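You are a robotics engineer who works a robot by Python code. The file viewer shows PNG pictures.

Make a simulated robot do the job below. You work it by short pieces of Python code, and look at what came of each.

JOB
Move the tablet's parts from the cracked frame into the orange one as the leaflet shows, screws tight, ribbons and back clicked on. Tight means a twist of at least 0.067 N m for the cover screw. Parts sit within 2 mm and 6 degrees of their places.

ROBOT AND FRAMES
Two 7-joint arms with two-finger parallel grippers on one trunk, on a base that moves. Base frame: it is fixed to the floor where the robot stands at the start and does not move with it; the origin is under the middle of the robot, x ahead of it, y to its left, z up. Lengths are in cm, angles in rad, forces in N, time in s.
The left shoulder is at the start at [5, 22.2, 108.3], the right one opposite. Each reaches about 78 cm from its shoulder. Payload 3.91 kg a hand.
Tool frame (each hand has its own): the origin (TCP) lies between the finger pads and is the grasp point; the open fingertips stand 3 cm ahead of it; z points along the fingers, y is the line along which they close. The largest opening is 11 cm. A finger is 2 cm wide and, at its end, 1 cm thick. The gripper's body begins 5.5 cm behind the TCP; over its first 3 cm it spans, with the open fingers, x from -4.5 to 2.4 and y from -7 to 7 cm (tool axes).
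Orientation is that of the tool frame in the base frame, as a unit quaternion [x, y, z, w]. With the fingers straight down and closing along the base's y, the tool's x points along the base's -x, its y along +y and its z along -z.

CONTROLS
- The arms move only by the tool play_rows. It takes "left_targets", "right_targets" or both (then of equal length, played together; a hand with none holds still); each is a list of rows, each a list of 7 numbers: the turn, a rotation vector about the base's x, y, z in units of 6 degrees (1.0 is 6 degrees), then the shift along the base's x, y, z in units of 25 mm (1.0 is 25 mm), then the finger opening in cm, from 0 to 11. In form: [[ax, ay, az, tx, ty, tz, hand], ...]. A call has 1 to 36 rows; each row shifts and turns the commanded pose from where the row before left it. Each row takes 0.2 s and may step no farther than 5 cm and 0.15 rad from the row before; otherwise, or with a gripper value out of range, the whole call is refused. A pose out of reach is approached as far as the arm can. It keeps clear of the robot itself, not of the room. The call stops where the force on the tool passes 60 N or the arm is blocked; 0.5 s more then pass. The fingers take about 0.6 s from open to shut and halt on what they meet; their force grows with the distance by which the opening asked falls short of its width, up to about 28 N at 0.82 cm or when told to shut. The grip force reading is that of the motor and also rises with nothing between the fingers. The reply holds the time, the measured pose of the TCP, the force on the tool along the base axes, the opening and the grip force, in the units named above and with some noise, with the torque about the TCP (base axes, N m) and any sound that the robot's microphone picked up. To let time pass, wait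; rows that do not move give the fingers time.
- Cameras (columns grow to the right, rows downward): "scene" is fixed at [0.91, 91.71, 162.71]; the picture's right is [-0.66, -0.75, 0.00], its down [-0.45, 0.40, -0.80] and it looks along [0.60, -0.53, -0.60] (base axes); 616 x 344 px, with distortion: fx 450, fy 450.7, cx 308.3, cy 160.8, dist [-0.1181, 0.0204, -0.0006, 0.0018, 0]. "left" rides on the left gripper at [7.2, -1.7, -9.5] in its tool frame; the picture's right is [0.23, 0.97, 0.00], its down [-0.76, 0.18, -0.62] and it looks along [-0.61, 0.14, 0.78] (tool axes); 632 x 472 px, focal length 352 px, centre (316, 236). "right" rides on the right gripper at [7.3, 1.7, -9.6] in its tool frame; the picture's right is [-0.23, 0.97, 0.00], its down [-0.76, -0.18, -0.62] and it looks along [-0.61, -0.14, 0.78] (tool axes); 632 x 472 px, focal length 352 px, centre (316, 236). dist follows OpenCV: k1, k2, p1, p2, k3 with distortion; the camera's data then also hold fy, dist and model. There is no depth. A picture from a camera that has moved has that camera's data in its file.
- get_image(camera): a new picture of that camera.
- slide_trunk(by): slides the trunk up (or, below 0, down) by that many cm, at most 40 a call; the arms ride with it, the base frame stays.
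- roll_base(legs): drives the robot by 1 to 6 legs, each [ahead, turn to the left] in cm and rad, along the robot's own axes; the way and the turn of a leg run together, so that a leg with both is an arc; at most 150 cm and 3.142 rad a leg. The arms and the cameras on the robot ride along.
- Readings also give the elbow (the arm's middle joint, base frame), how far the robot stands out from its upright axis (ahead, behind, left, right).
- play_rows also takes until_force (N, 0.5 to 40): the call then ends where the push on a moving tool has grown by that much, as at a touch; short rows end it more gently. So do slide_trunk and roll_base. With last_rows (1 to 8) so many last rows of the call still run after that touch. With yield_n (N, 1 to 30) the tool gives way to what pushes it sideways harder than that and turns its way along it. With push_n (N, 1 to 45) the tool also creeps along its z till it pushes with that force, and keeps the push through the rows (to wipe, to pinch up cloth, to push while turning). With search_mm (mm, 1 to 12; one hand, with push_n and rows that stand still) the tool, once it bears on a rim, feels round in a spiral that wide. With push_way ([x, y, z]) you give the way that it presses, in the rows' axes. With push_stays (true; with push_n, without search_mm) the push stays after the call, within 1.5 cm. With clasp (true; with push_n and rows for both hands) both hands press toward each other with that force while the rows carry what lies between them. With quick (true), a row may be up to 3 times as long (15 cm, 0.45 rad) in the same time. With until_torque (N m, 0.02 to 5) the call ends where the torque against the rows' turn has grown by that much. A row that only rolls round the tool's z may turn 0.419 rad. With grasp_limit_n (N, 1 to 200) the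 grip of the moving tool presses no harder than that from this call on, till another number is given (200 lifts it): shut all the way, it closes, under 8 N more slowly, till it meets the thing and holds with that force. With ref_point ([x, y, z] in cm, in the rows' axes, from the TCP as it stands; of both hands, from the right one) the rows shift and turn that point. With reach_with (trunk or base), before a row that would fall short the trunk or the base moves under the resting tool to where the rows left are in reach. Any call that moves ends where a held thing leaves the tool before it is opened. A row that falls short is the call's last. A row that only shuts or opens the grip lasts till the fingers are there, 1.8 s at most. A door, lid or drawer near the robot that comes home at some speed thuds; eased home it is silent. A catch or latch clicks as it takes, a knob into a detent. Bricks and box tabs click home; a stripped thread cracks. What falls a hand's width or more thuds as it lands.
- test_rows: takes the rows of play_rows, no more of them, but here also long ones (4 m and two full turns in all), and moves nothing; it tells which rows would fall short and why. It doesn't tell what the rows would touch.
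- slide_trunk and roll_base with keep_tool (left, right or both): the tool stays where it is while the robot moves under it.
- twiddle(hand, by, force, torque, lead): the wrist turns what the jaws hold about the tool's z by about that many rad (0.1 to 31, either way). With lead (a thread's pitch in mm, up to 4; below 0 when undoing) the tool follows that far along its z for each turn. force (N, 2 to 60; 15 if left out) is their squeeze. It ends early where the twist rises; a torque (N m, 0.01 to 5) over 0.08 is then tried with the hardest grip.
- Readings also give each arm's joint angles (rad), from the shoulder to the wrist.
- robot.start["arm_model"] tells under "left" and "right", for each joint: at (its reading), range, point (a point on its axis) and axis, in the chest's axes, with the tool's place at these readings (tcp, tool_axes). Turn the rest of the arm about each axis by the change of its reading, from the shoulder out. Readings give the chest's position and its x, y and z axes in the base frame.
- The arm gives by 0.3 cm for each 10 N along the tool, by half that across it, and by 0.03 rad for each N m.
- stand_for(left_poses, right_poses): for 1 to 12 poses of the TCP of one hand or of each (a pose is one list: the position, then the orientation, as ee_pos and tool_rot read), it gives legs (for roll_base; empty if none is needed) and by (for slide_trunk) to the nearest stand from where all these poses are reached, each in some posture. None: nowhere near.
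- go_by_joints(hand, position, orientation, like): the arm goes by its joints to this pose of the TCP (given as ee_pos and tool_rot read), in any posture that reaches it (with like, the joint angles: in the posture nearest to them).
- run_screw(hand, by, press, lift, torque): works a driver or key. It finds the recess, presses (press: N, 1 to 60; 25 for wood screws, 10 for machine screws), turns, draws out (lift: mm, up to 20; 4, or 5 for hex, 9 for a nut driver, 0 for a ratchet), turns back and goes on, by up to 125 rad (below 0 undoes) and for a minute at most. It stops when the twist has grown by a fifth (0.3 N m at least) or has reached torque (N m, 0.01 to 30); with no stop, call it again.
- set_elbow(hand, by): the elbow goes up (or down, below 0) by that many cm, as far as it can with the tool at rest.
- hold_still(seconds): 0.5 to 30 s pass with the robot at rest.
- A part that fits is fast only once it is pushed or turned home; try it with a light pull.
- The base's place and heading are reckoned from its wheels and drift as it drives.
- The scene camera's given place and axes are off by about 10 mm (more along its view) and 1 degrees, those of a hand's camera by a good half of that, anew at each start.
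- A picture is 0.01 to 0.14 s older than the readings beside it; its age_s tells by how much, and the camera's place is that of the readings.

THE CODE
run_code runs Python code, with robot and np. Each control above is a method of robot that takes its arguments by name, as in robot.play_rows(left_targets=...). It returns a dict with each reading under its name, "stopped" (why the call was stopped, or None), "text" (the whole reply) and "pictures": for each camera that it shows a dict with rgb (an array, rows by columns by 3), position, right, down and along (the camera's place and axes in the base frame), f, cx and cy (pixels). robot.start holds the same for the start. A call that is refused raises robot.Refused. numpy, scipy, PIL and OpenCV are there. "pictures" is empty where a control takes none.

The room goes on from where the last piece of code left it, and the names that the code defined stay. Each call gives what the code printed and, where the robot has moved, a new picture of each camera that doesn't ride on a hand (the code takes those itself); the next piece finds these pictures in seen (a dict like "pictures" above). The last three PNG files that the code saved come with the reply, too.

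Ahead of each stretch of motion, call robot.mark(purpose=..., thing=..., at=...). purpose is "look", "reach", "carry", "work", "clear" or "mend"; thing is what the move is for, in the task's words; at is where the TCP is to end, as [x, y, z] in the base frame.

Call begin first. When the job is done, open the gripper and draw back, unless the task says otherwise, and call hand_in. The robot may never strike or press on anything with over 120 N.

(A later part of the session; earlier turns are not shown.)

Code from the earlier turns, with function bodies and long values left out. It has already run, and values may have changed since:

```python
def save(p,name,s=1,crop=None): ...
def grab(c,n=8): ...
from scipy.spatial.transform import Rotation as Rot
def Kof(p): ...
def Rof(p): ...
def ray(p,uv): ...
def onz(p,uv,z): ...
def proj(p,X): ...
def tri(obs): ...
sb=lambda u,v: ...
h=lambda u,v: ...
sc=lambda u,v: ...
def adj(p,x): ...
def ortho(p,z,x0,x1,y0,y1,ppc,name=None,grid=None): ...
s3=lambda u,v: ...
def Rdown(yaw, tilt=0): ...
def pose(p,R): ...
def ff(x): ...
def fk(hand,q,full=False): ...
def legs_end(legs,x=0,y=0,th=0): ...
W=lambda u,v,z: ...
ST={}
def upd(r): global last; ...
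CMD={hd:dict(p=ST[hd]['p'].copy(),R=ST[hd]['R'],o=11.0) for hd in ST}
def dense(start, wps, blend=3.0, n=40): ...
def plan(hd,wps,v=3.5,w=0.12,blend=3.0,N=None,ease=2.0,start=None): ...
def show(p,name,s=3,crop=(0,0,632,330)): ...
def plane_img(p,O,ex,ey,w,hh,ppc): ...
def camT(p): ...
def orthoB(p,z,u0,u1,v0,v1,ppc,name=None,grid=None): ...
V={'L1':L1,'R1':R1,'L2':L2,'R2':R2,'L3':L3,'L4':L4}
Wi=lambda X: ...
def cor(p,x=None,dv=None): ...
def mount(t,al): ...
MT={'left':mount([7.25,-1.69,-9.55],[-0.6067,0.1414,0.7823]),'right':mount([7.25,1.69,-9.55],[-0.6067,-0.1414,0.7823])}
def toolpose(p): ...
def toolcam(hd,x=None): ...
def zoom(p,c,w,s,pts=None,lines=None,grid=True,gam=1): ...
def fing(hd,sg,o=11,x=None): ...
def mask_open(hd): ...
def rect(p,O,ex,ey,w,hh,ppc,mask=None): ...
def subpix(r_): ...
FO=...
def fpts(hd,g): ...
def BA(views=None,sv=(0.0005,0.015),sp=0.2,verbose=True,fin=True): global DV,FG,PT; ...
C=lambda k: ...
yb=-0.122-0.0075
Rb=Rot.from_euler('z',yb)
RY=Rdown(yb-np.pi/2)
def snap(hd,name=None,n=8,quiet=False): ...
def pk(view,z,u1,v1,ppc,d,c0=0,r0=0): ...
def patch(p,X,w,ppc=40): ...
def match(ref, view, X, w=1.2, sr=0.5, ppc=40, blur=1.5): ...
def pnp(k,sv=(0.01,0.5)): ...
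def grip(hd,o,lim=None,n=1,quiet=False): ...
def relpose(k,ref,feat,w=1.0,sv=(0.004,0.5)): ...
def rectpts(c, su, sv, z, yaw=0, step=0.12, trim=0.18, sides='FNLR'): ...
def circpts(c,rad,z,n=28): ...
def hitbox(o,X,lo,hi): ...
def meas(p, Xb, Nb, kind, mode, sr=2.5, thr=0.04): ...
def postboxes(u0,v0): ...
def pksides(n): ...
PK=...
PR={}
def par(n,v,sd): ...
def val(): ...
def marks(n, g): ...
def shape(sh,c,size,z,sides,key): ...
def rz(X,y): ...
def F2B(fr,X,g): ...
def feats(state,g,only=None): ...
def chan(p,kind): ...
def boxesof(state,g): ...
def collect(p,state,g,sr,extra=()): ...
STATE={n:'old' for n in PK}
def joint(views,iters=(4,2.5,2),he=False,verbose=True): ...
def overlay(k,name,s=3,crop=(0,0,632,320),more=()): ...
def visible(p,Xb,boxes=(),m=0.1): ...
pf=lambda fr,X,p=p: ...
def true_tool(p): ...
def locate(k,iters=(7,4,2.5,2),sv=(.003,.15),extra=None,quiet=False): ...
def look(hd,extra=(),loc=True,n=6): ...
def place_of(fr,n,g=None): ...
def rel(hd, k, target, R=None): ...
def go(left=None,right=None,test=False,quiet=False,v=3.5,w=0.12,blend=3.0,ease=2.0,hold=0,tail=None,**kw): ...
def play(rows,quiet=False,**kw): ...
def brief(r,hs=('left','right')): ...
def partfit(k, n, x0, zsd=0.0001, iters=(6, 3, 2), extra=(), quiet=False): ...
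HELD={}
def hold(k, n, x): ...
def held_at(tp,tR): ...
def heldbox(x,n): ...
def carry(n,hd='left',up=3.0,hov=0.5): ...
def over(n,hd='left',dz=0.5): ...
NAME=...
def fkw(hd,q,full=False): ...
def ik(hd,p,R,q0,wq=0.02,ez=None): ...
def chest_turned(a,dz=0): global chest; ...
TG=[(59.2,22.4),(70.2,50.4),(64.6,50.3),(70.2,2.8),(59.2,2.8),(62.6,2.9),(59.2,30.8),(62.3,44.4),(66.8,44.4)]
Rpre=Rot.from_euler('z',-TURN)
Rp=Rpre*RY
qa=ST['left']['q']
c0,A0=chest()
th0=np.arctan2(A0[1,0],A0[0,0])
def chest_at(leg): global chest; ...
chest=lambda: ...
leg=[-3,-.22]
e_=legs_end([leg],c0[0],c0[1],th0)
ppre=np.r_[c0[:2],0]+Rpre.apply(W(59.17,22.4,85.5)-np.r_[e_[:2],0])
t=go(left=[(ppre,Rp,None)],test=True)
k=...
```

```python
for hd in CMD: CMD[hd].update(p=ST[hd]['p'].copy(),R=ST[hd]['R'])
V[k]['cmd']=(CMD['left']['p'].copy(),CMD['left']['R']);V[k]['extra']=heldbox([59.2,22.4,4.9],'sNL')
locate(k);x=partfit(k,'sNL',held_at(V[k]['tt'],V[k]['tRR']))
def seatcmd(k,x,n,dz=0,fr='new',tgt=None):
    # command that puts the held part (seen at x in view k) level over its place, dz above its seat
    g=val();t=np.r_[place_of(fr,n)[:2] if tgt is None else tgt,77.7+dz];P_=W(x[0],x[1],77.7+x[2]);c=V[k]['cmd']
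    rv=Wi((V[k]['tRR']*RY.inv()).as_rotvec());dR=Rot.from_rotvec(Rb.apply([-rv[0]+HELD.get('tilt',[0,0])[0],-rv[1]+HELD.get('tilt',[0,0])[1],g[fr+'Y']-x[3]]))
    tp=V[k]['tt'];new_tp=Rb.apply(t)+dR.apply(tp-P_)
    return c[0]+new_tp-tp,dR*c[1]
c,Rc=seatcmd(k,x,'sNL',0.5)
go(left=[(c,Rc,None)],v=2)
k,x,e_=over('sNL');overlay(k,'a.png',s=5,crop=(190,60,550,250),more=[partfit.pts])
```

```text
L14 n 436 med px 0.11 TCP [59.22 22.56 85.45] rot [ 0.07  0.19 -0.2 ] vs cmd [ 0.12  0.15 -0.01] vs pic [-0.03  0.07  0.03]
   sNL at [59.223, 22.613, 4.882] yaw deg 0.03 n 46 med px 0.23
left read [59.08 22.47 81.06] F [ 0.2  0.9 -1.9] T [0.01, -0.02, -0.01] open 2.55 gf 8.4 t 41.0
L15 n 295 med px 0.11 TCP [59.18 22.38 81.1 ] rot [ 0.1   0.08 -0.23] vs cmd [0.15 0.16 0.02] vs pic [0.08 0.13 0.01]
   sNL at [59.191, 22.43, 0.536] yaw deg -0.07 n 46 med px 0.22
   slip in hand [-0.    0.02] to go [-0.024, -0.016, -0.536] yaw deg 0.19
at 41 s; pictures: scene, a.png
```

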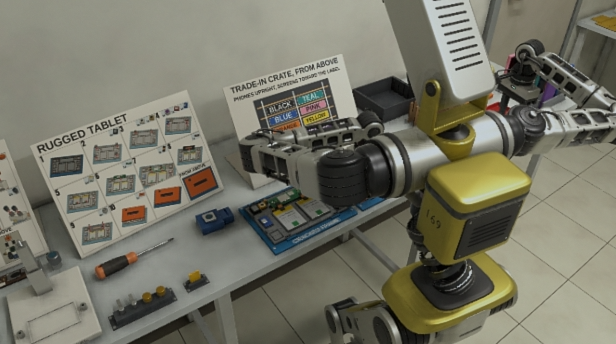

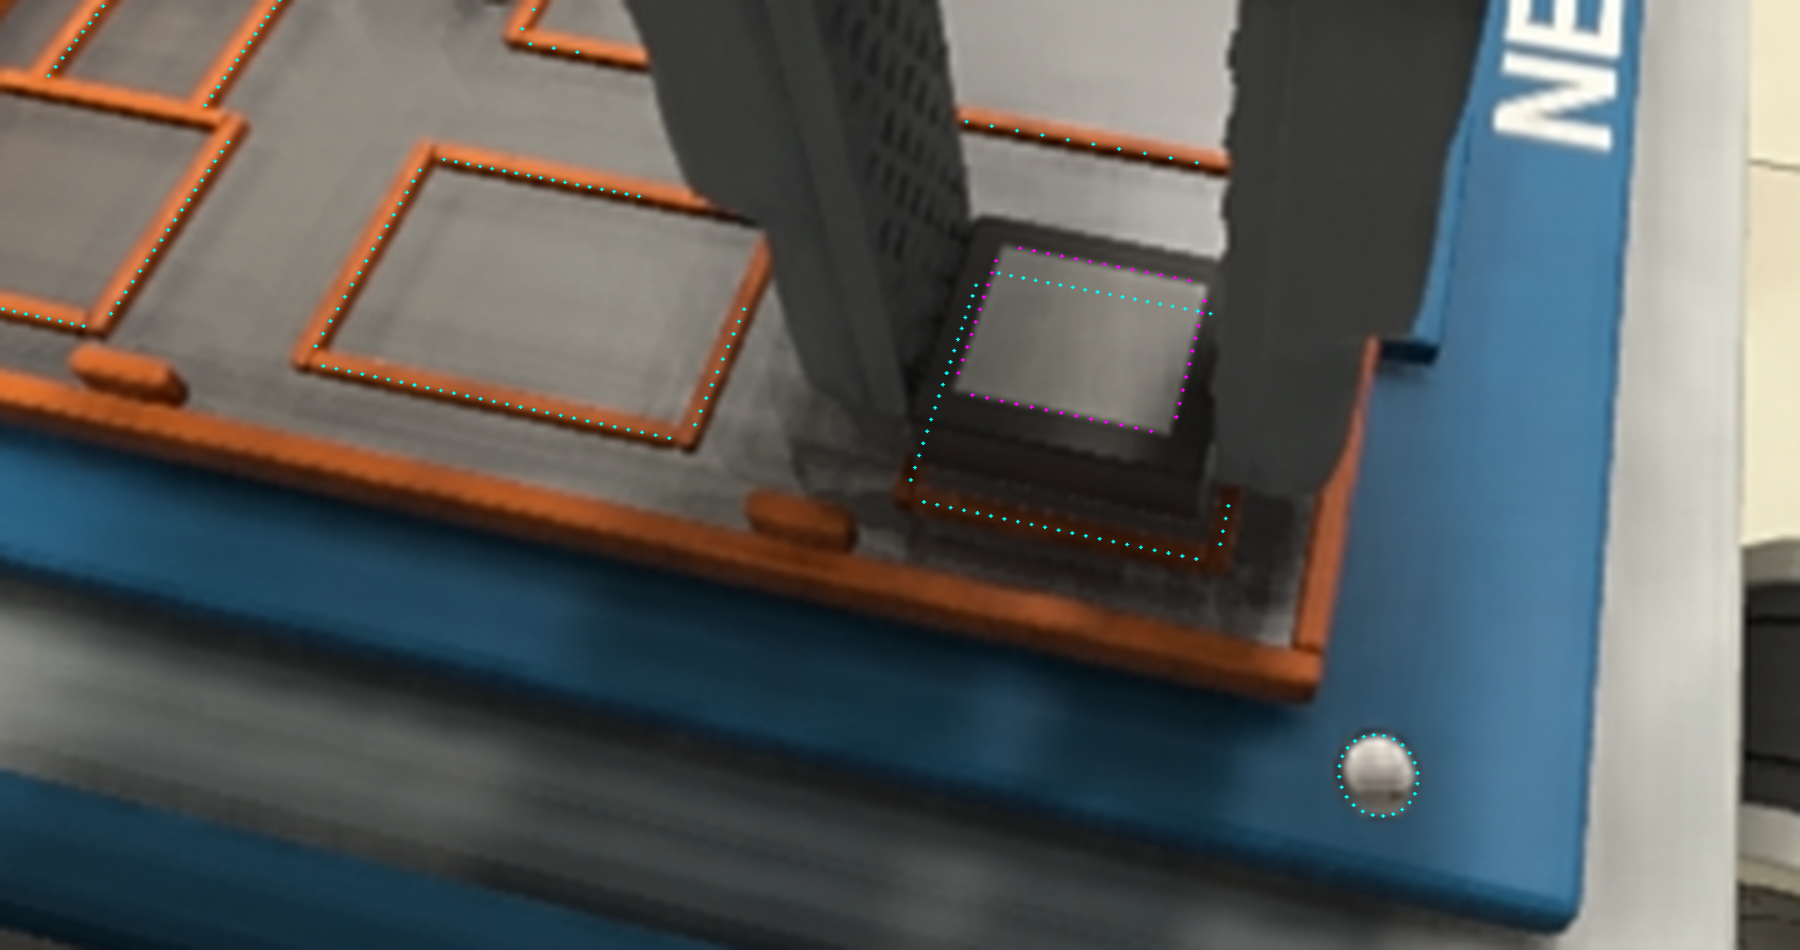

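```python
def seat(k,x,n,hd='left',dz=-0.04,F=3):
    c,Rc=seatcmd(k,x,n,dz)
    r=go(**{hd:[(c,Rc,None)]},v=.25,ease=0,until_force=F)
    return over(n,hd,0)
k,x,e_=seat(k,x,'sNL');overlay(k,'a.png',s=5,crop=(190,60,550,250),more=[partfit.pts])
```

```text
left read [59.18 22.34 80.64] F [ 0.5 -0.3  0.3] T [0.01, 0.01, 0.02] open 2.55 gf 8.2 t 42.4
   ["stopped in row 3 (left hand): the force on the tool changed by as much as was asked; the commanded pose now lies on the row's line, as far along as the tool got"]
L16 n 283 med px 0.12 TCP [59.12 22.35 80.64] rot [ 0.02 -0.06 -0.18] vs cmd [ 0.1   0.14 -0.01] vs pic [-0.04  0.21  0.04]
   sNL at [59.131, 22.395, 0.079] yaw deg -0.02 n 46 med px 0.2
   slip in hand [0.   0.01] to go [0.036, 0.018, -0.079] yaw deg 0.13
at 42 s; pictures: scene, a.png
```

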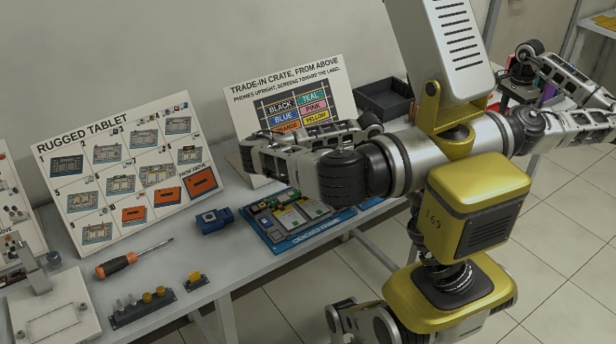

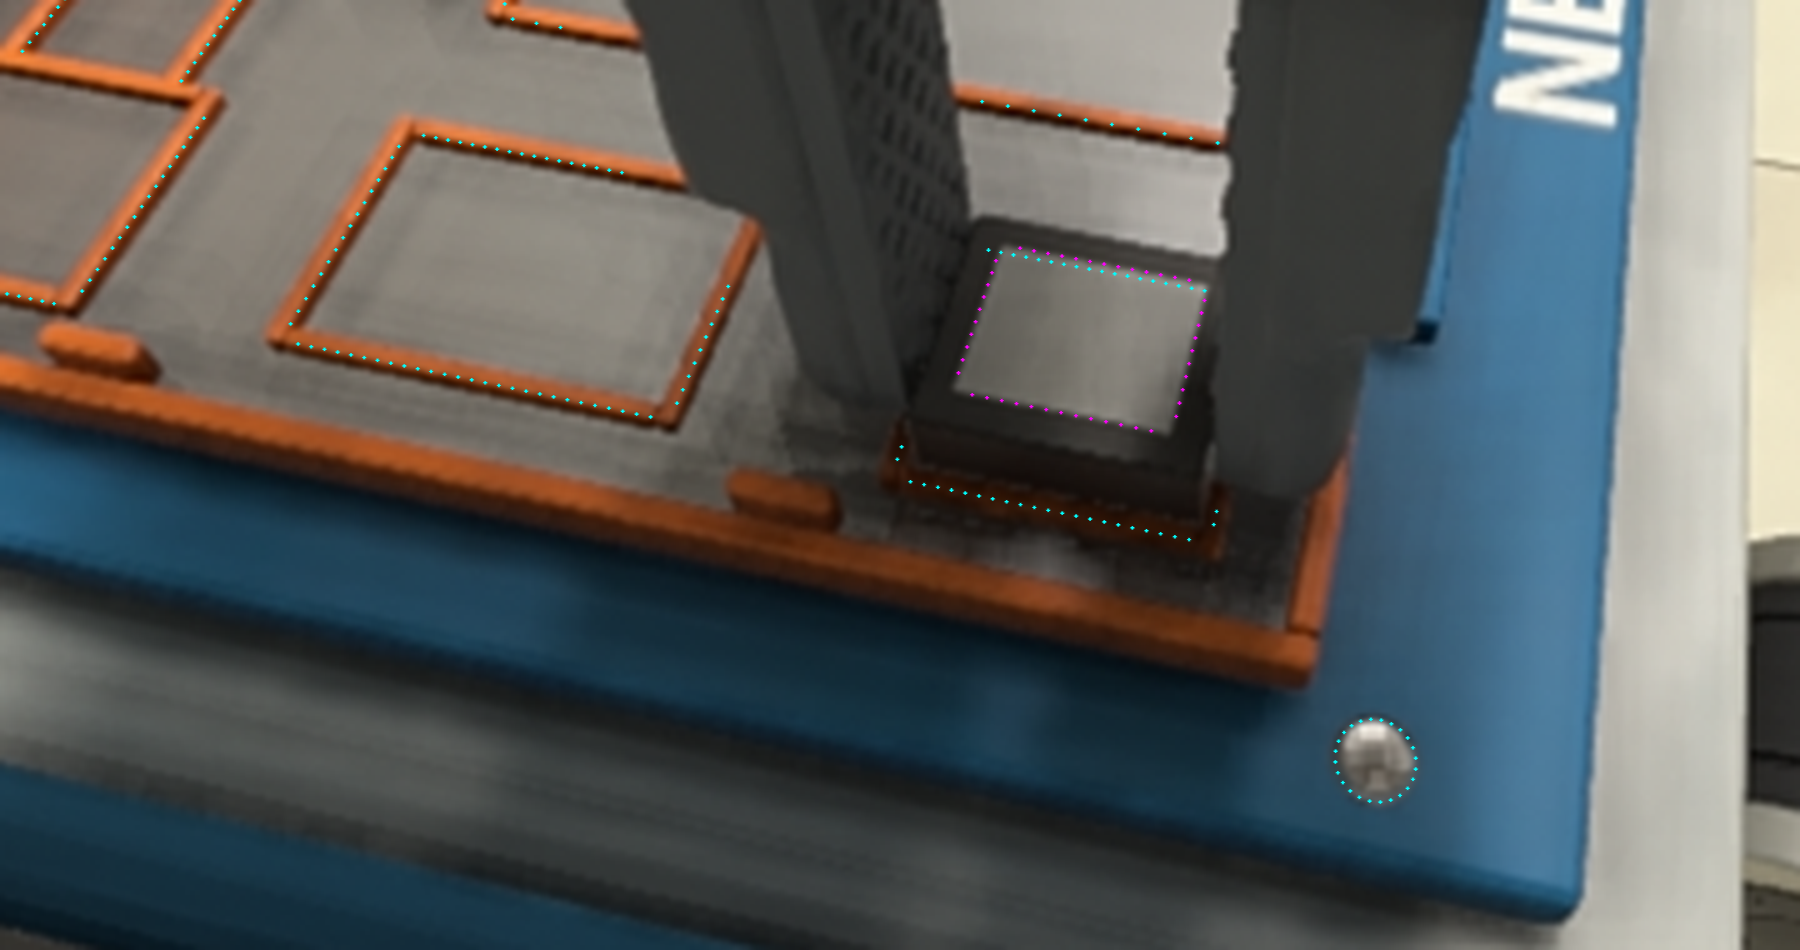

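```python
V['L13']['extra']=heldbox([59.1,39.39,3.09],'sNL')
for kk in ['L11','L12','L13','L14','L15','L16']: V[kk].setdefault('cache',{})
for n in PK:
    for s_ in 'aby': PR[n+'_'+s_]=[0,0,1e-4]
joint(['R2','L4','R5','L6','L11','L13','L14','L15','L16'],iters=(2.5,2),he=True)
for kk in ['L11','L12','L15','L16']: locate(kk)
```

```text
{'newU': 64.689, 'newV': 12.553, 'newY': 0.003, 'oldU': 64.592, 'oldV': 40.544, 'oldY': 0.004, 'zr': 77.325, 'zro': 0.0, 'rvA': 8.59, 'rvA2': -8.595, 'rvB': 12.4, 'rvZ': 76.926, 'rvR': 0.34, 'poA1': 2.304, 'poA2': 6.601, 'poB': 5.999, 'poZ': 78.266, 'poR': 0.357, 'spU': 1.917, 'spV': 1.511, 'spZ': 78.142, 'blU': 3.602, 'blV': 2.204, 'blZ': 77.725, 'goR': 0.464, 'goZ': 78.283, 'whR': 0.267, 'whZ': 78.196, 'reU': 1.43, 'reV': 1.823, 'reZ': 78.038, 'moR': 0.453, 'moZ': 78.038, 'baZ': 77.932, 'bgA': -2.952, 'bgV': 1.537, 'bgU': 1.63, 'byA': 3.046, 'byU': 1.502, 'byV': 5.552, 'boU': 3.594, 'boV': 10.995, 'boZ': 77.72, 'sNL_a': 0.0, 'sNL_b': 0.0, 'sNL_y': 0.0, 'sFL_a': -0.0, 'sFL_b': -0.0, 'sFL_y': 0.0, 'sNR_a': -0.0, 'sNR_b': 0.0, 'sNR_y': 0.0, 'sFR_a': 0.0, 'sFR_b': 0.0, 'sFR_y': 0.0, 'blue_a': -0.0, 'blue_b': -0.0, 'blue_y': 0.0, 'gold_a': 0.0, 'gold_b': 0.0, 'gold_y': 0.0, 'white_a': 0.0, 'white_b': 0.0, 'white_y': 0.0, 'red_a': -0.0, 'red_b': 0.0, 'red_y': 0.0, 'mot_a': -0.0, 'mot_b': 0.0, 'mot_y': -0.0, 'batL_a': -0.0, 'batL_b': 0.0, 'batL_y': 0.0, 'batR_a': 0.0, 'batR_b': 0.0, 'batR_y': 0.0, 'board_a': 0.0, 'board_b': 0.0, 'board_y': 0.0}
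R2 1000 med px 0.07 [ 0.01 -0.22  0.03] [-0.13 -0.17 -0.05]
L4 591 med px 0.1 [0.06 0.02 0.03] [-0.    0.02  0.06]
R5 280 med px 0.07 [-0.03 -0.02  0.09] [ 0.01 -0.04 -0.  ]
L6 304 med px 0.12 [-0.05  0.1   0.19] [ 0.03 -0.07 -0.  ]
L11 236 med px 0.14 [-0.02  0.08  0.04] [ 0.04  0.05 -0.02]
L13 270 med px 0.11 [-0.04  0.09  0.1 ] [ 0.11  0.23 -0.12]
L14 444 med px 0.08 [-0.02  0.06 -0.13] [-0.05 -0.07  0.05]
L15 295 med px 0.09 [-0.01 -0.02 -0.05] [ 0.05 -0.01  0.02]
L16 263 med px 0.09 [ 0.03 -0.04 -0.17] [-0.06  0.06  0.06]
left [-0.19 -0.24  0.21] [-0.62  0.57 -1.46]
right [-0.24  0.18 -0.07] [0.21 0.54 0.2 ]
L11 n 238 med px 0.13 TCP [58.96 50.25 80.46] rot [0.2  0.02 0.01] vs cmd [-0.01 -0.09  0.09] vs pic [ 0.03  0.06 -0.02]
L12 n 204 med px 0.12 TCP [59.03 50.25 80.58] rot [-0.07 -0.26  0.43] vs cmd [ 0.01 -0.09  0.11] vs pic [-0.12  0.06  0.03]
L15 n 295 med px 0.08 TCP [59.15 22.23 81.11] rot [ 0.15 -0.11 -0.18] vs cmd [0.11 0.02 0.04] vs pic [ 0.04 -0.01  0.02]
L16 n 263 med px 0.09 TCP [59.08 22.2  80.66] rot [ 0.08 -0.22 -0.11] vs cmd [ 0.07 -0.    0.01] vs pic [-0.07  0.06  0.06]
at 42 s; pictures: none, as the robot has not moved
```

```python
tc=toolcam('left')
for (a,b,o),uv in FO['left']:
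    d=ray(tc,uv)[0];print((a,b,o),tc['position']+d*(3.0-tc['position'][2])/d[2])
robot.mark(purpose='clear',thing='speaker',at=(CMD['left']['p']+[0,0,3]).tolist())
grip('left',3.05)
STATE['sNL']='new'
k=look('left');x=partfit(k,'sNL',np.r_[place_of('new','sNL')[:2],0,0]);print(place_of('new','sNL'));partfit(k,'sNL',x,zsd=.3)
overlay(k,'a.png',s=5,crop=(190,60,550,250),more=[partfit.pts])
```

```text
(1, -1, 11) [ 0.92 -5.58  3.  ]
(-1, -1, 11) [-1.02 -5.59  3.  ]
(1, 1, 11) [0.93 5.7  3.  ]
(-1, 1, 11) [-1.11  5.75  3.  ]
(1, -1, 3.6) [ 0.89 -1.87  3.  ]
(1, 1, 3.6) [0.89 1.98 3.  ]
(-1, 1, 3.6) [-1.05  1.99  3.  ]
left read [59.18 22.34 80.64] F [-0.  -0.4 -0.4] T [-0.01, -0.01, 0.01] open 3.06 gf 0.0 t 43.0
L17 n 264 med px 0.09 TCP [59.07 22.2  80.66] rot [ 0.09 -0.22 -0.11] vs cmd [ 0.06 -0.01  0.01] vs pic [-0.08  0.06  0.06]
   sNL at [59.188, 22.334, -0.0] yaw deg 0.34 n 46 med px 0.15
[59.16 22.33  0.  ]
   sNL at [59.206, 22.281, -0.098] yaw deg 0.31 n 46 med px 0.04
at 43 s; pictures: scene, a.png
```

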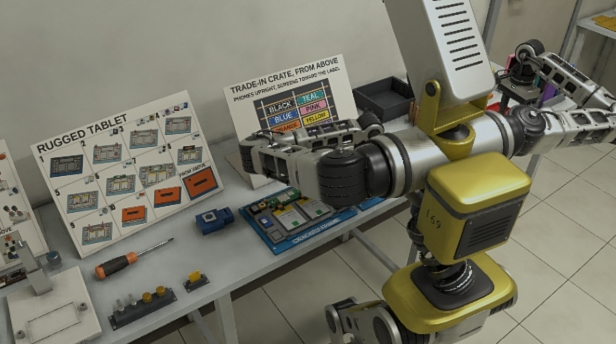

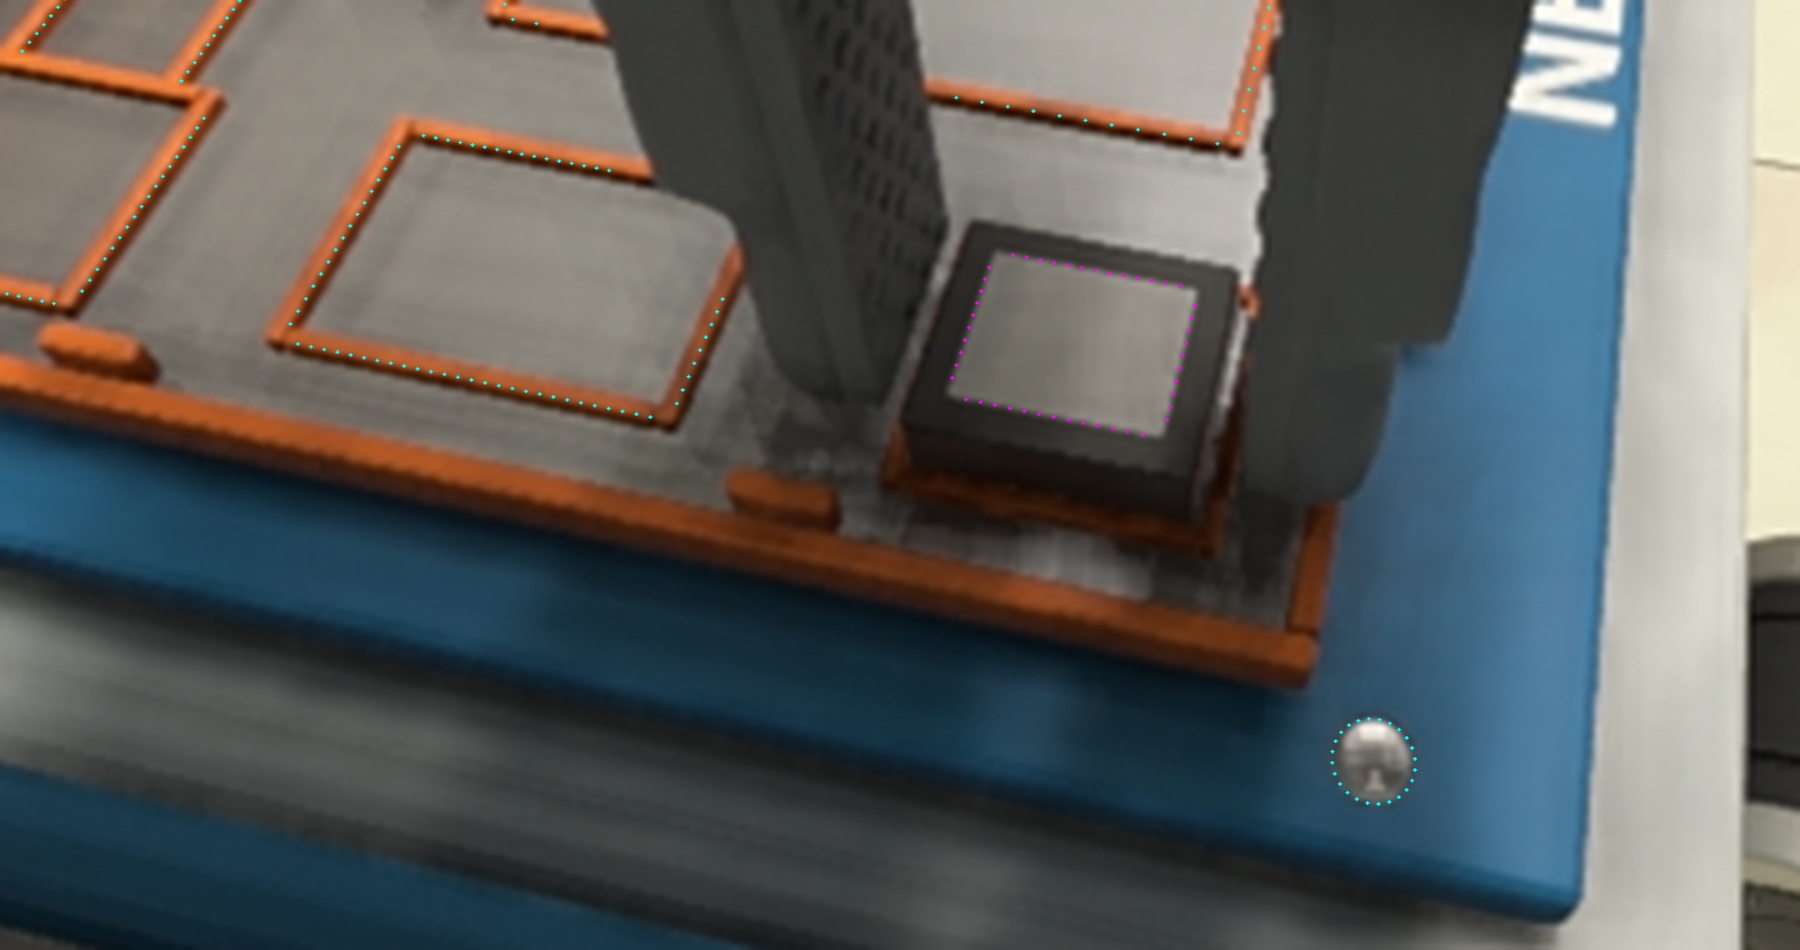

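```python
TOFF={'left':np.array([-.07,.06,0]),'right':np.zeros(3)}
def toolcam(hd,x=None):
    t,C_=MT[hd];p=dict(position=t-TOFF[hd],right=C_[:,0],down=C_[:,1],along=C_[:,2],f=352.1,cx=316.,cy=236.,hand=hd)
    return cor(p,x)
RY=Rdown(yb-np.pi/2+.003)
def partfit_yaw0(): pass
OFF={'left':np.zeros(3),'right':np.zeros(3)}
def setoff(k): OFF[V[k]['hand']]=V[k]['tt']-V[k]['cmd'][0]
locate(k);setoff(k)
RY=Rdown(yb-np.pi/2)
def safe_go(hd,wps,**kw):
    t=robot.test_rows(**{hd+'_targets':plan(hd,wps,kw.get('v',3.5),kw.get('w',.12),3.0,None,kw.get('ease',2))[0].tolist()})
    if 'every row' not in t['text']: raise RuntimeError(t['text'])
    r=go(**{hd:wps},**kw)
    if r['stopped'] or 'out of reach' in r['text']: raise RuntimeError('stopped')
    return r
def travel(hd,tb,o=None,up=83.6,R=None,**kw):
    # up, across and down to the bench point tb (true TCP)
    p0=CMD[hd]['p'].copy();p1=Rb.apply(tb)-OFF[hd];zu=max(up,p0[2],p1[2])
    wps=[(np.r_[p0[:2],zu],None,None,2)] if zu>p0[2]+.2 else []
    wps+=[(np.r_[p1[:2],zu],R,o,2),(p1,R,o)] if zu>p1[2]+.2 else [(p1,R,o)]
    return safe_go(hd,wps,v=4,ease=2.5,**kw)
WID=dict(sNL=2.6,sFL=2.6,sNR=2.6,sFR=2.6,gold=1.6,white=1.2,red=2.0,mot=1.4,blue=3.6,batL=7.8,batR=7.8,board=3.6)
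def approach(n,zg=80.65,db=0,hd='left',gap=.4,zh=81.7):
    tb=place_of('old',n)+[0,db,zg]
    robot.mark(purpose='reach',thing=NAME[n],at=Rb.apply(tb).tolist())
    travel(hd,np.r_[tb[:2],zh],WID[n]+gap)
    k=look(hd);setoff(k);print('   off target',Wi(V[k]['tt'])[:2]-tb[:2],'q',ST[hd]['q']);return k,tb
def take(n,k,tb,hd='left',lim=10):
    c,Rc=rel(hd,k,tb,Rot.from_euler('z',val()['oldY'])*RY)
    r=go(**{hd:[(c,Rc,None)]},v=.5,ease=1,until_force=4,quiet=True)
    if r['stopped']: raise RuntimeError('touch on the way down')
    grip(hd,max(0,WID[n]-.9),lim)
    STATE[n]='hand';x0=np.r_[place_of('old',n)[:2],0,0]
    k=look(hd,extra=heldbox(x0,n));setoff(k);x=partfit(k,n,x0);print('   from its seat',x[:2]-x0[:2]);hold(k,n,x);return k,x
def bring(n,k,x,hd='left',hov=.55):
    tb=Wi(V[k]['tt'])+np.r_[place_of('new',n)[:2]-x[:2],0]
    robot.mark(purpose='carry',thing=NAME[n],at=Rb.apply(tb).tolist())
    travel(hd,tb+[0,0,hov]);k,x,e_=over(n,hd,hov);setoff(k);return k,x,e_
def release(n,hd='left',gap=.45):
    robot.mark(purpose='clear',thing=NAME[n],at=(CMD[hd]['p']+[0,0,3]).tolist())
    grip(hd,WID[n]+gap,quiet=True);STATE[n]='new';STATE.pop(n+'_off',None)
    k=look(hd);setoff(k);t=place_of('new',n);x=partfit(k,n,np.r_[t[:2],0,val()['newY']]);print('   PLACED',n,'off by',(x[:2]-t[:2]).round(3),'yaw',np.degrees(x[3]-val()['newY']).round(2))
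    STATE[n+'_off']=(x[0]-t[0],x[1]-t[1],x[3]-val()['newY']);return k,x
STATE['sNL_off']=(.028,0,.003)
CR=(190,60,550,250)
k,tb=approach('sNR');k,x=take('sNR',k,tb);k,x,e_=bring('sNR',k,x);overlay(k,'a.png',s=4,crop=(100,20,632,280),more=[partfit.pts])
```

```text
L17 n 260 med px 0.09 TCP [59.13 22.13 80.66] rot [ 0.09 -0.23 -0.28] vs cmd [ 0.12 -0.08  0.01] vs pic [-0.02 -0.02  0.06]
left read [59.07 30.93 81.56] F [ 0.5  0.4 -0.5] T [0.04, -0.01, 0.0] open 3.06 gf 0.0 t 44.7
L18 n 338 med px 0.14 TCP [59.16 30.68 81.55] rot [-0.09 -0.03 -0.11] vs cmd [ 0.15 -0.12 -0.13] vs pic [ 0.14 -0.03  0.05]
   off target [ 0.03 -0.04] q [ 1.18  0.66 -1.51  2.32  1.22 -1.65  0.26]
left read [58.99 30.9  80.58] F [ 0.5 -0.1  0.2] T [-0.02, 0.0, 0.01] open 2.55 gf 7.9 t 46.7
L19 n 305 med px 0.18 TCP [59.12 30.65 80.7 ] rot [ 0.02 -0.01  0.47] vs cmd [ 0.13 -0.19 -0.08] vs pic [ 0.1  -0.02 -0.1 ]
   sNR at [59.093, 30.69, -0.0] yaw deg 0.15 n 46 med px 0.1
   from its seat [-0.04 -0.03]
left read [59.23  2.9  81.12] F [0.1 0.1 0.3] T [0.0, 0.02, 0.0] open 2.55 gf 8.0 t 49.4
L20 n 333 med px 0.08 TCP [59.23  2.69 81.18] rot [ 0.29 -0.15  0.38] vs cmd [ 0.11 -0.2  -0.15] vs pic [0.11 0.09 0.09]
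   sNR at [59.206, 2.743, 0.484] yaw deg -0.11 n 46 med px 0.06
   slip in hand [-0.  0.] to go [0.017, -0.009, -0.484] yaw deg 0.31
at 49 s; pictures: scene
```

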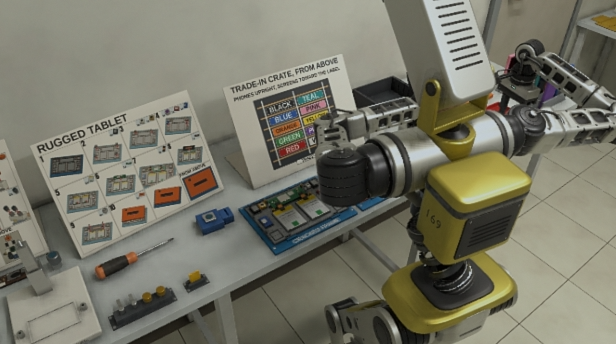

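```python
k,x,e_=seat(k,x,'sNR');overlay(k,'b.png',s=3,crop=(100,20,632,280),more=[partfit.pts])
```

```text
left read [59.25  3.04 80.67] F [-0.6 -0.6 -0.2] T [-0.01, 0.04, 0.01] open 2.55 gf 7.6 t 50.3
L21 n 322 med px 0.1 TCP [59.22  2.72 80.73] rot [0.09 0.03 0.71] vs cmd [ 0.08 -0.18 -0.08] vs pic [ 0.06 -0.11  0.05]
   sNR at [59.191, 2.76, 0.03] yaw deg 0.23 n 46 med px 0.06
   slip in hand [-0. -0.] to go [0.032, -0.026, -0.03] yaw deg -0.04
at 50 s; pictures: scene, b.png
```

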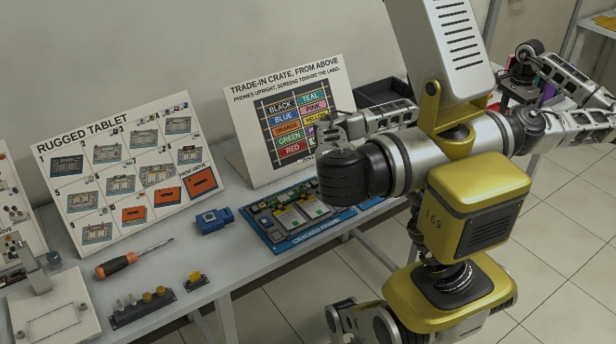

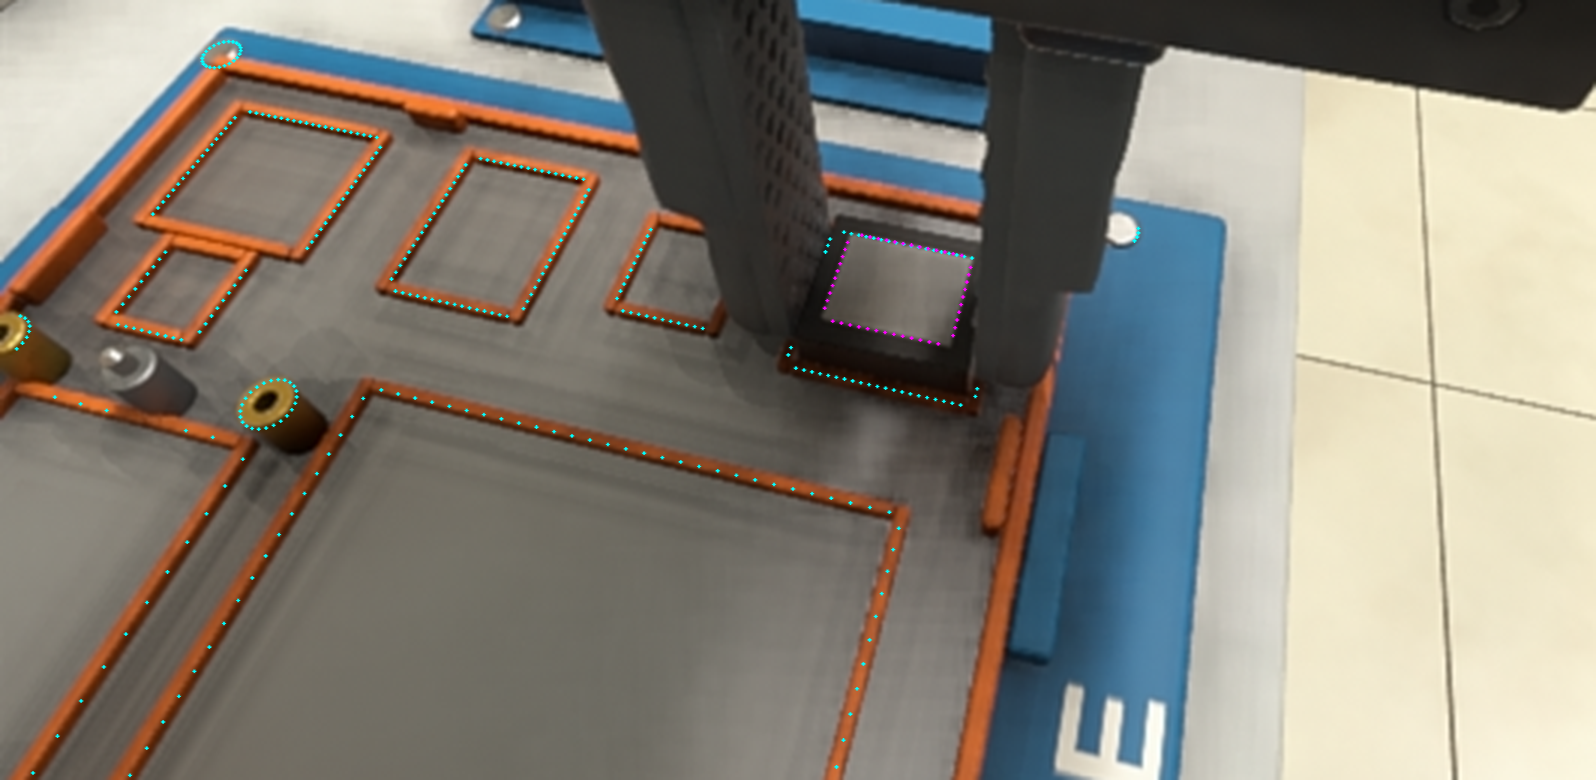

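```python
def seated(e_): return abs(e_[2])<.12 and np.abs(e_[:2]).max()<.075
def move_part(n,zg=80.65,db=0,gap=.4,lim=10,zh=81.7):
    k,tb=approach(n,zg,db,gap=gap,zh=zh);k,x=take(n,k,tb,lim=lim);k,x,e_=bring(n,k,x)
    if np.abs(e_[:2]).max()>.25: overlay(k,'chk_%s.png'%k,more=[partfit.pts]);raise RuntimeError('far off')
    k,x,e_=seat(k,x,n)
    if not seated(e_): overlay(k,'chk_%s.png'%k,more=[partfit.pts]);globals().update(k=k,x=x,e_=e_);raise RuntimeError('not seated')
    k,x=release(n,gap=gap);overlay(k,'%s.png'%k,s=2.5,crop=(100,20,632,280),more=[partfit.pts]);return k,x
k,x=release('sNR')
k,x=move_part('sFR')
```

```text
L22 n 298 med px 0.09 TCP [59.23  2.73 80.72] rot [-0.08  0.13  0.89] vs cmd [ 0.09 -0.17 -0.09] vs pic [ 0.08 -0.11  0.04]
   sNR at [59.197, 2.76, -0.0] yaw deg 0.5 n 46 med px 0.09
   PLACED sNR off by [-0.03  0.03] yaw 0.3
left read [70.1  31.03 81.62] F [0.4 0.1 0.7] T [-0.03, 0.01, 0.0] open 3.05 gf 0.1 t 53.2
L23 n 392 med px 0.27 TCP [70.17 30.78 81.75] rot [-0.05  0.31  1.01] vs cmd [ 0.13 -0.16 -0.04] vs pic [ 0.1  -0.04 -0.  ]
   off target [0.04 0.01] q [ 1.23  0.68 -1.43  1.96  1.3  -1.6  -0.1 ]
left read [70.12 31.06 80.62] F [-0.5 -1.8 -1.1] T [-0.01, -0.02, 0.01] open 2.54 gf 8.1 t 55.4
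L24 n 320 med px 0.4 TCP [70.17 30.8  80.62] rot [ 0.21 -0.38  0.26] vs cmd [ 0.17 -0.12 -0.07] vs pic [ 0.06 -0.15  0.08]
   sFR at [70.168, 30.771, -0.0] yaw deg 0.74 n 46 med px 0.1
   from its seat [0.04 0.  ]
left read [70.11 10.53 83.6 ] F [ 0.1 -0.6  0.2] T [0.05, -0.02, -0.01] open 1.95 gf 0.0 t 57.6
   ['stopped in row 9 (left hand): the held thing left the tool; the commanded pose is now the measured one']
Traceback (most recent call last):
  File "code50", line 4, in move_part
    k,tb=approach(n,zg,db,gap=gap,zh=zh);k,x=take(n,k,tb,lim=lim);k,x,e_=bring(n,k,x)
                                                                         ~~~~~^^^^^^^
  File "code48", line 40, in bring
    travel(hd,tb+[0,0,hov]);k,x,e_=over(n,hd,hov);setoff(k);return k,x,e_
    ~~~~~~^^^^^^^^^^^^^^^^^
  File "code48", line 23, in travel
    return safe_go(hd,wps,v=4,ease=2.5,**kw)
  File "code48", line 16, in safe_go
    if r['stopped'] or 'out of reach' in r['text']: raise RuntimeError('stopped')
                                                    ^^^^^^^^^^^^^^^^^^^^^^^^^^^^^
RuntimeError: stopped
at 58 s; pictures: scene
```

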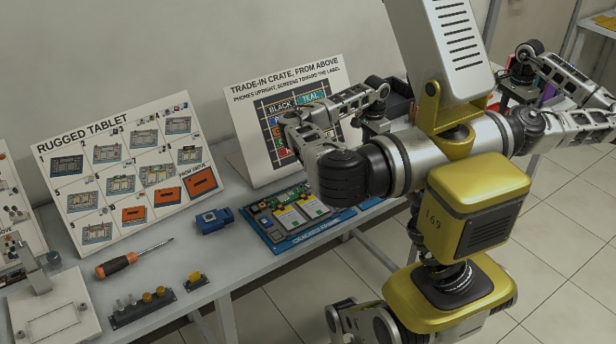

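```python
print(last['text']);print(CMD['left']['o'])
k=look('left',loc=False);show(V[k],'drop.png');show(V['L24'],'l24.png')
S=grab('scene');save(S,'sc.png',6,(225,135,440,265))
```

```text
clock: 57.6
left_ee_pos: [70.88, 1.39, 83.6]
left_tool_rot: [0.75, 0.661, 0.001, 0.001]
left_wrist_force: [0.0, -0.6, 0.2]
left_torque: [0.05, -0.02, -0.01]
left_opening: 1.95
left_grasp_force: 0.0
left_joint angles: [1.311, -0.014, -1.428, 1.332, 1.279, -1.649, -0.051]
left_elbow: [70.98, 30.35, 101.09]
right_ee_pos: [43.4, -28.52, 95.9]
right_tool_rot: [0.819, 0.573, -0.001, 0.0]
right_wrist_force: [-1.1, 0.6, -1.6]
right_torque: [0.01, 0.0, 0.0]
right_opening: 5.44
right_grasp_force: 12.0
right_joint angles: [1.885, 1.815, -1.588, 2.128, -1.484, 1.855, -1.229]
right_elbow: [15.77, -26.26, 106.79]
left joints allow a turn about the tool's z of: [2.967, -3.316]
trunk travel left (down, up): [-32.6, 15.7]
robot x, y, heading: [33.04, 22.5, -0.332]
stands out: [48.9, 29.3, 29.3, 57.2]
chest position: [32.73, 22.38, 108.27]
chest axes: [[0.9456, -0.3253, 0.0], [0.3253, 0.9456, 0.0008], [-0.0003, -0.0008, 1.0]]
stopped in row 9 (left hand): the held thing left the tool; the commanded pose is now the measured one
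1.7000000000000002
at 58 s; pictures: drop.png, l24.png, sc.png
```

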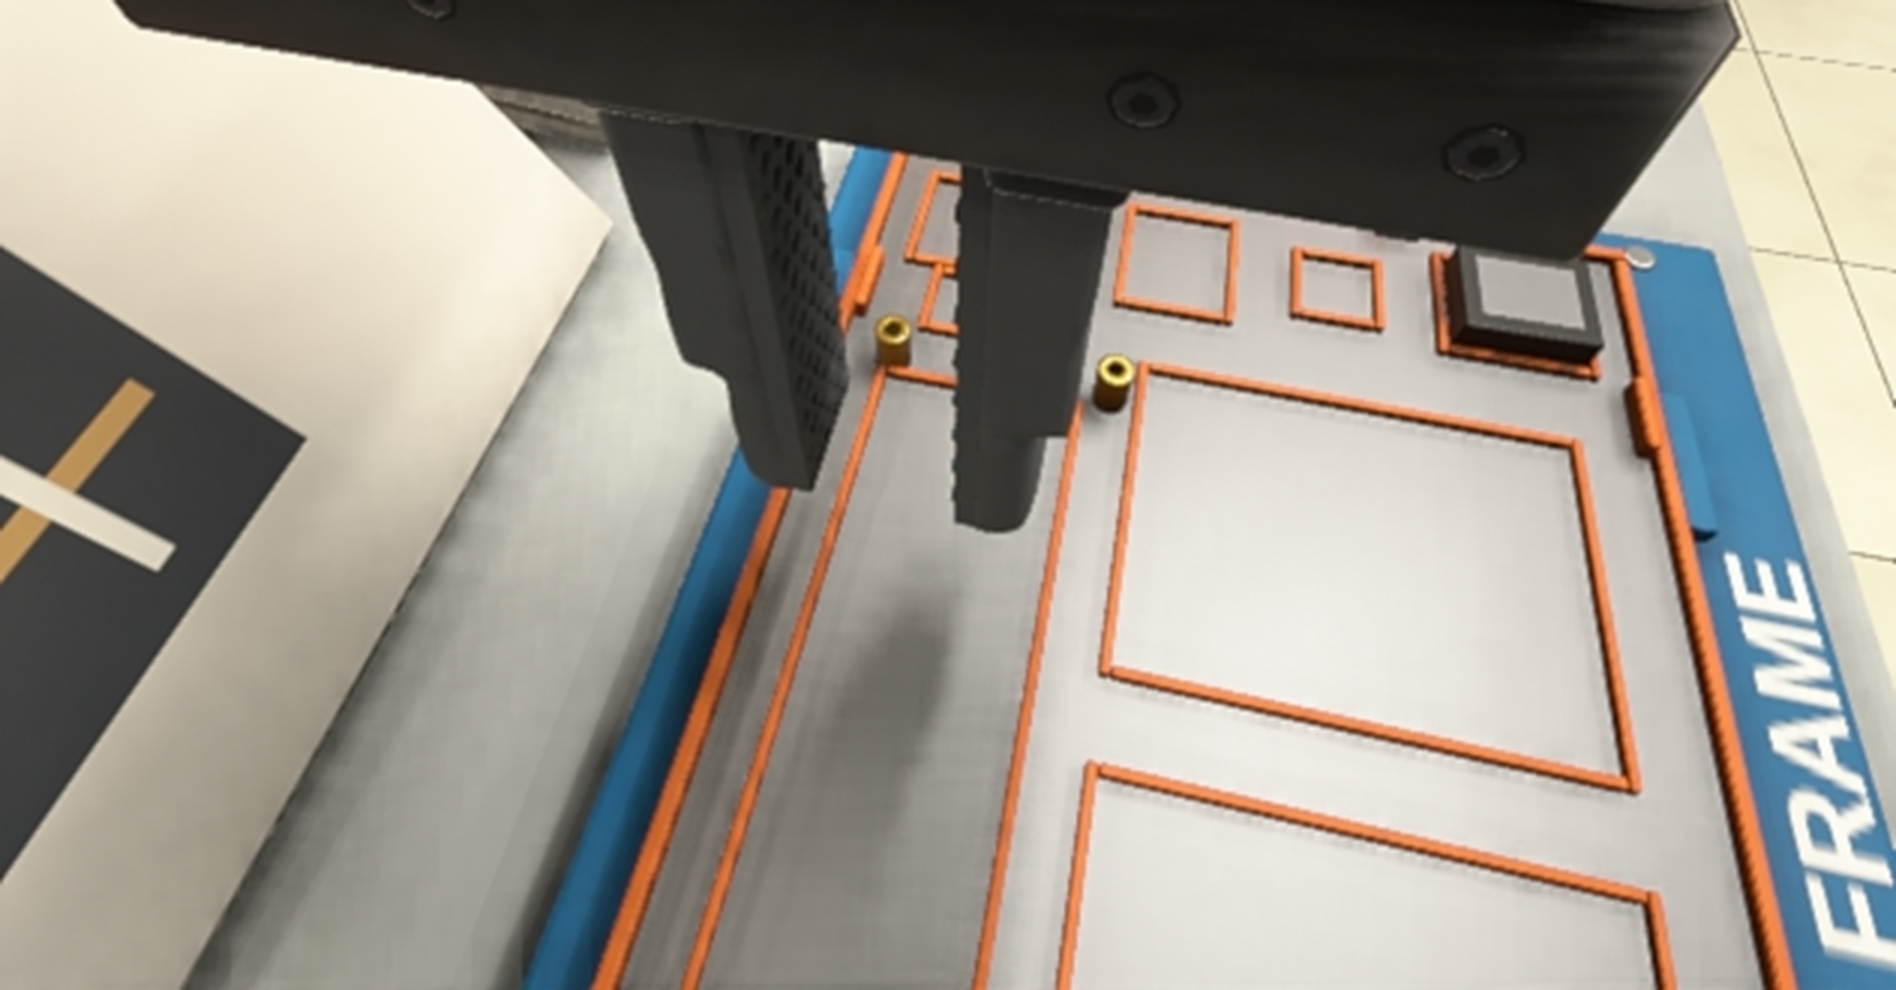

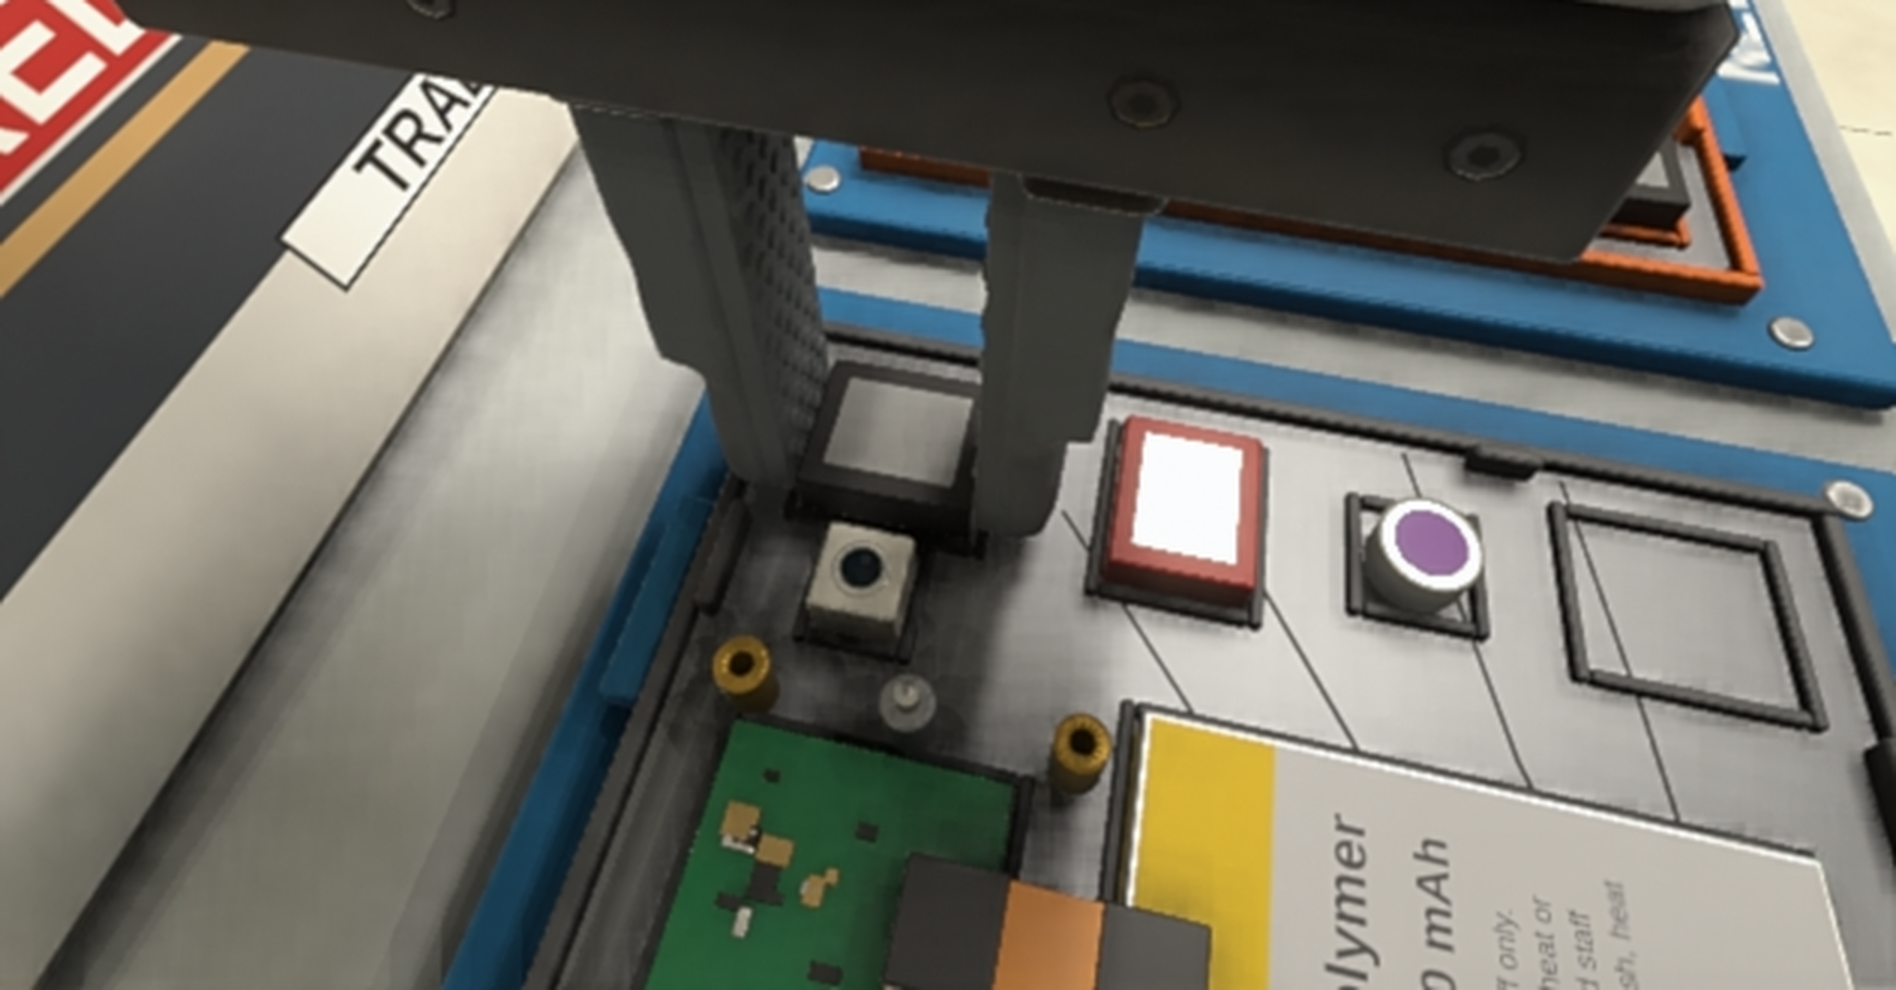

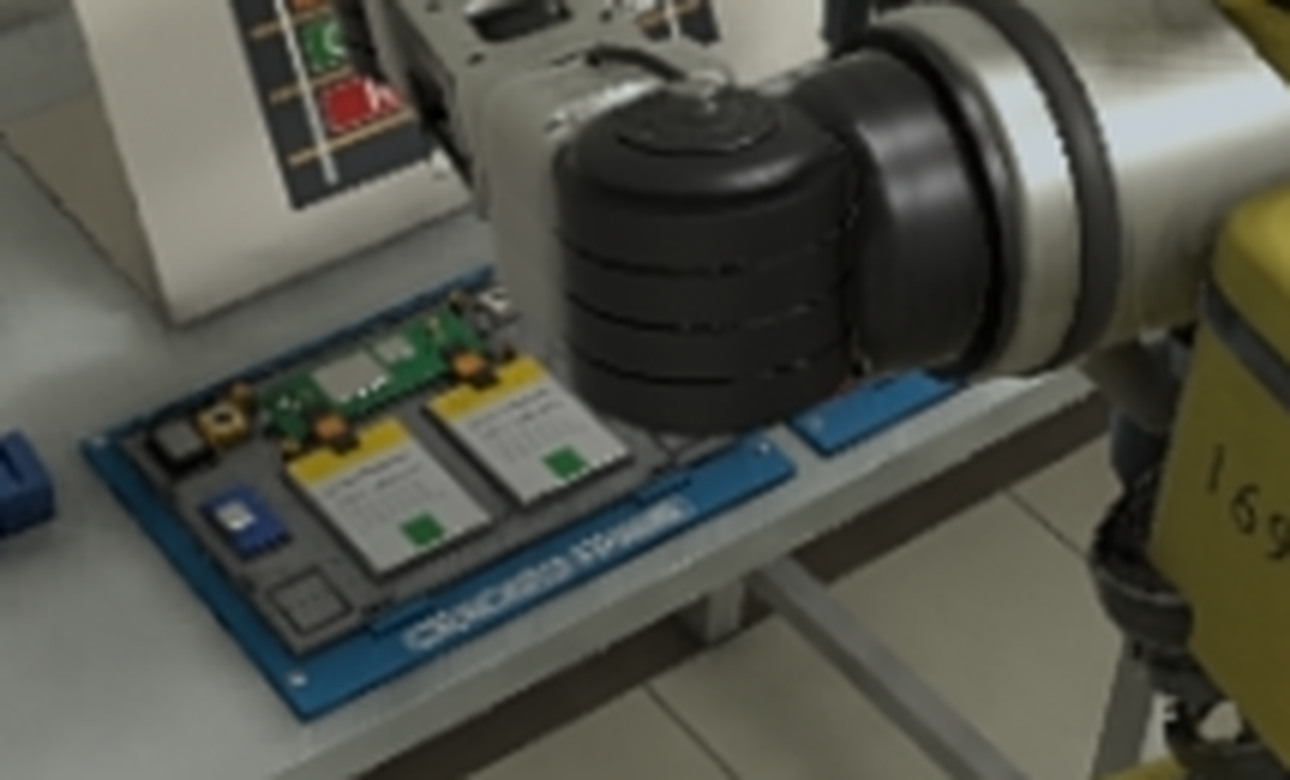

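```python
CMD['left'].update(p=ST['left']['p'].copy(),R=ST['left']['R'],o=1.95)
robot.mark(purpose='mend',thing='speaker',at=W(70.1,31,86).tolist())
safe_go('left',[(W(70.1,31,86),RY,3.1)],v=4)
k=look('left',loc=False);show(V[k],'drop2.png')
```

```text
left read [70.14 31.08 86.19] F [ 0.4  0.1 -0.7] T [0.0, 0.02, 0.0] open 3.07 gf 0.1 t 59.6
at 60 s; pictures: scene, drop2.png
```

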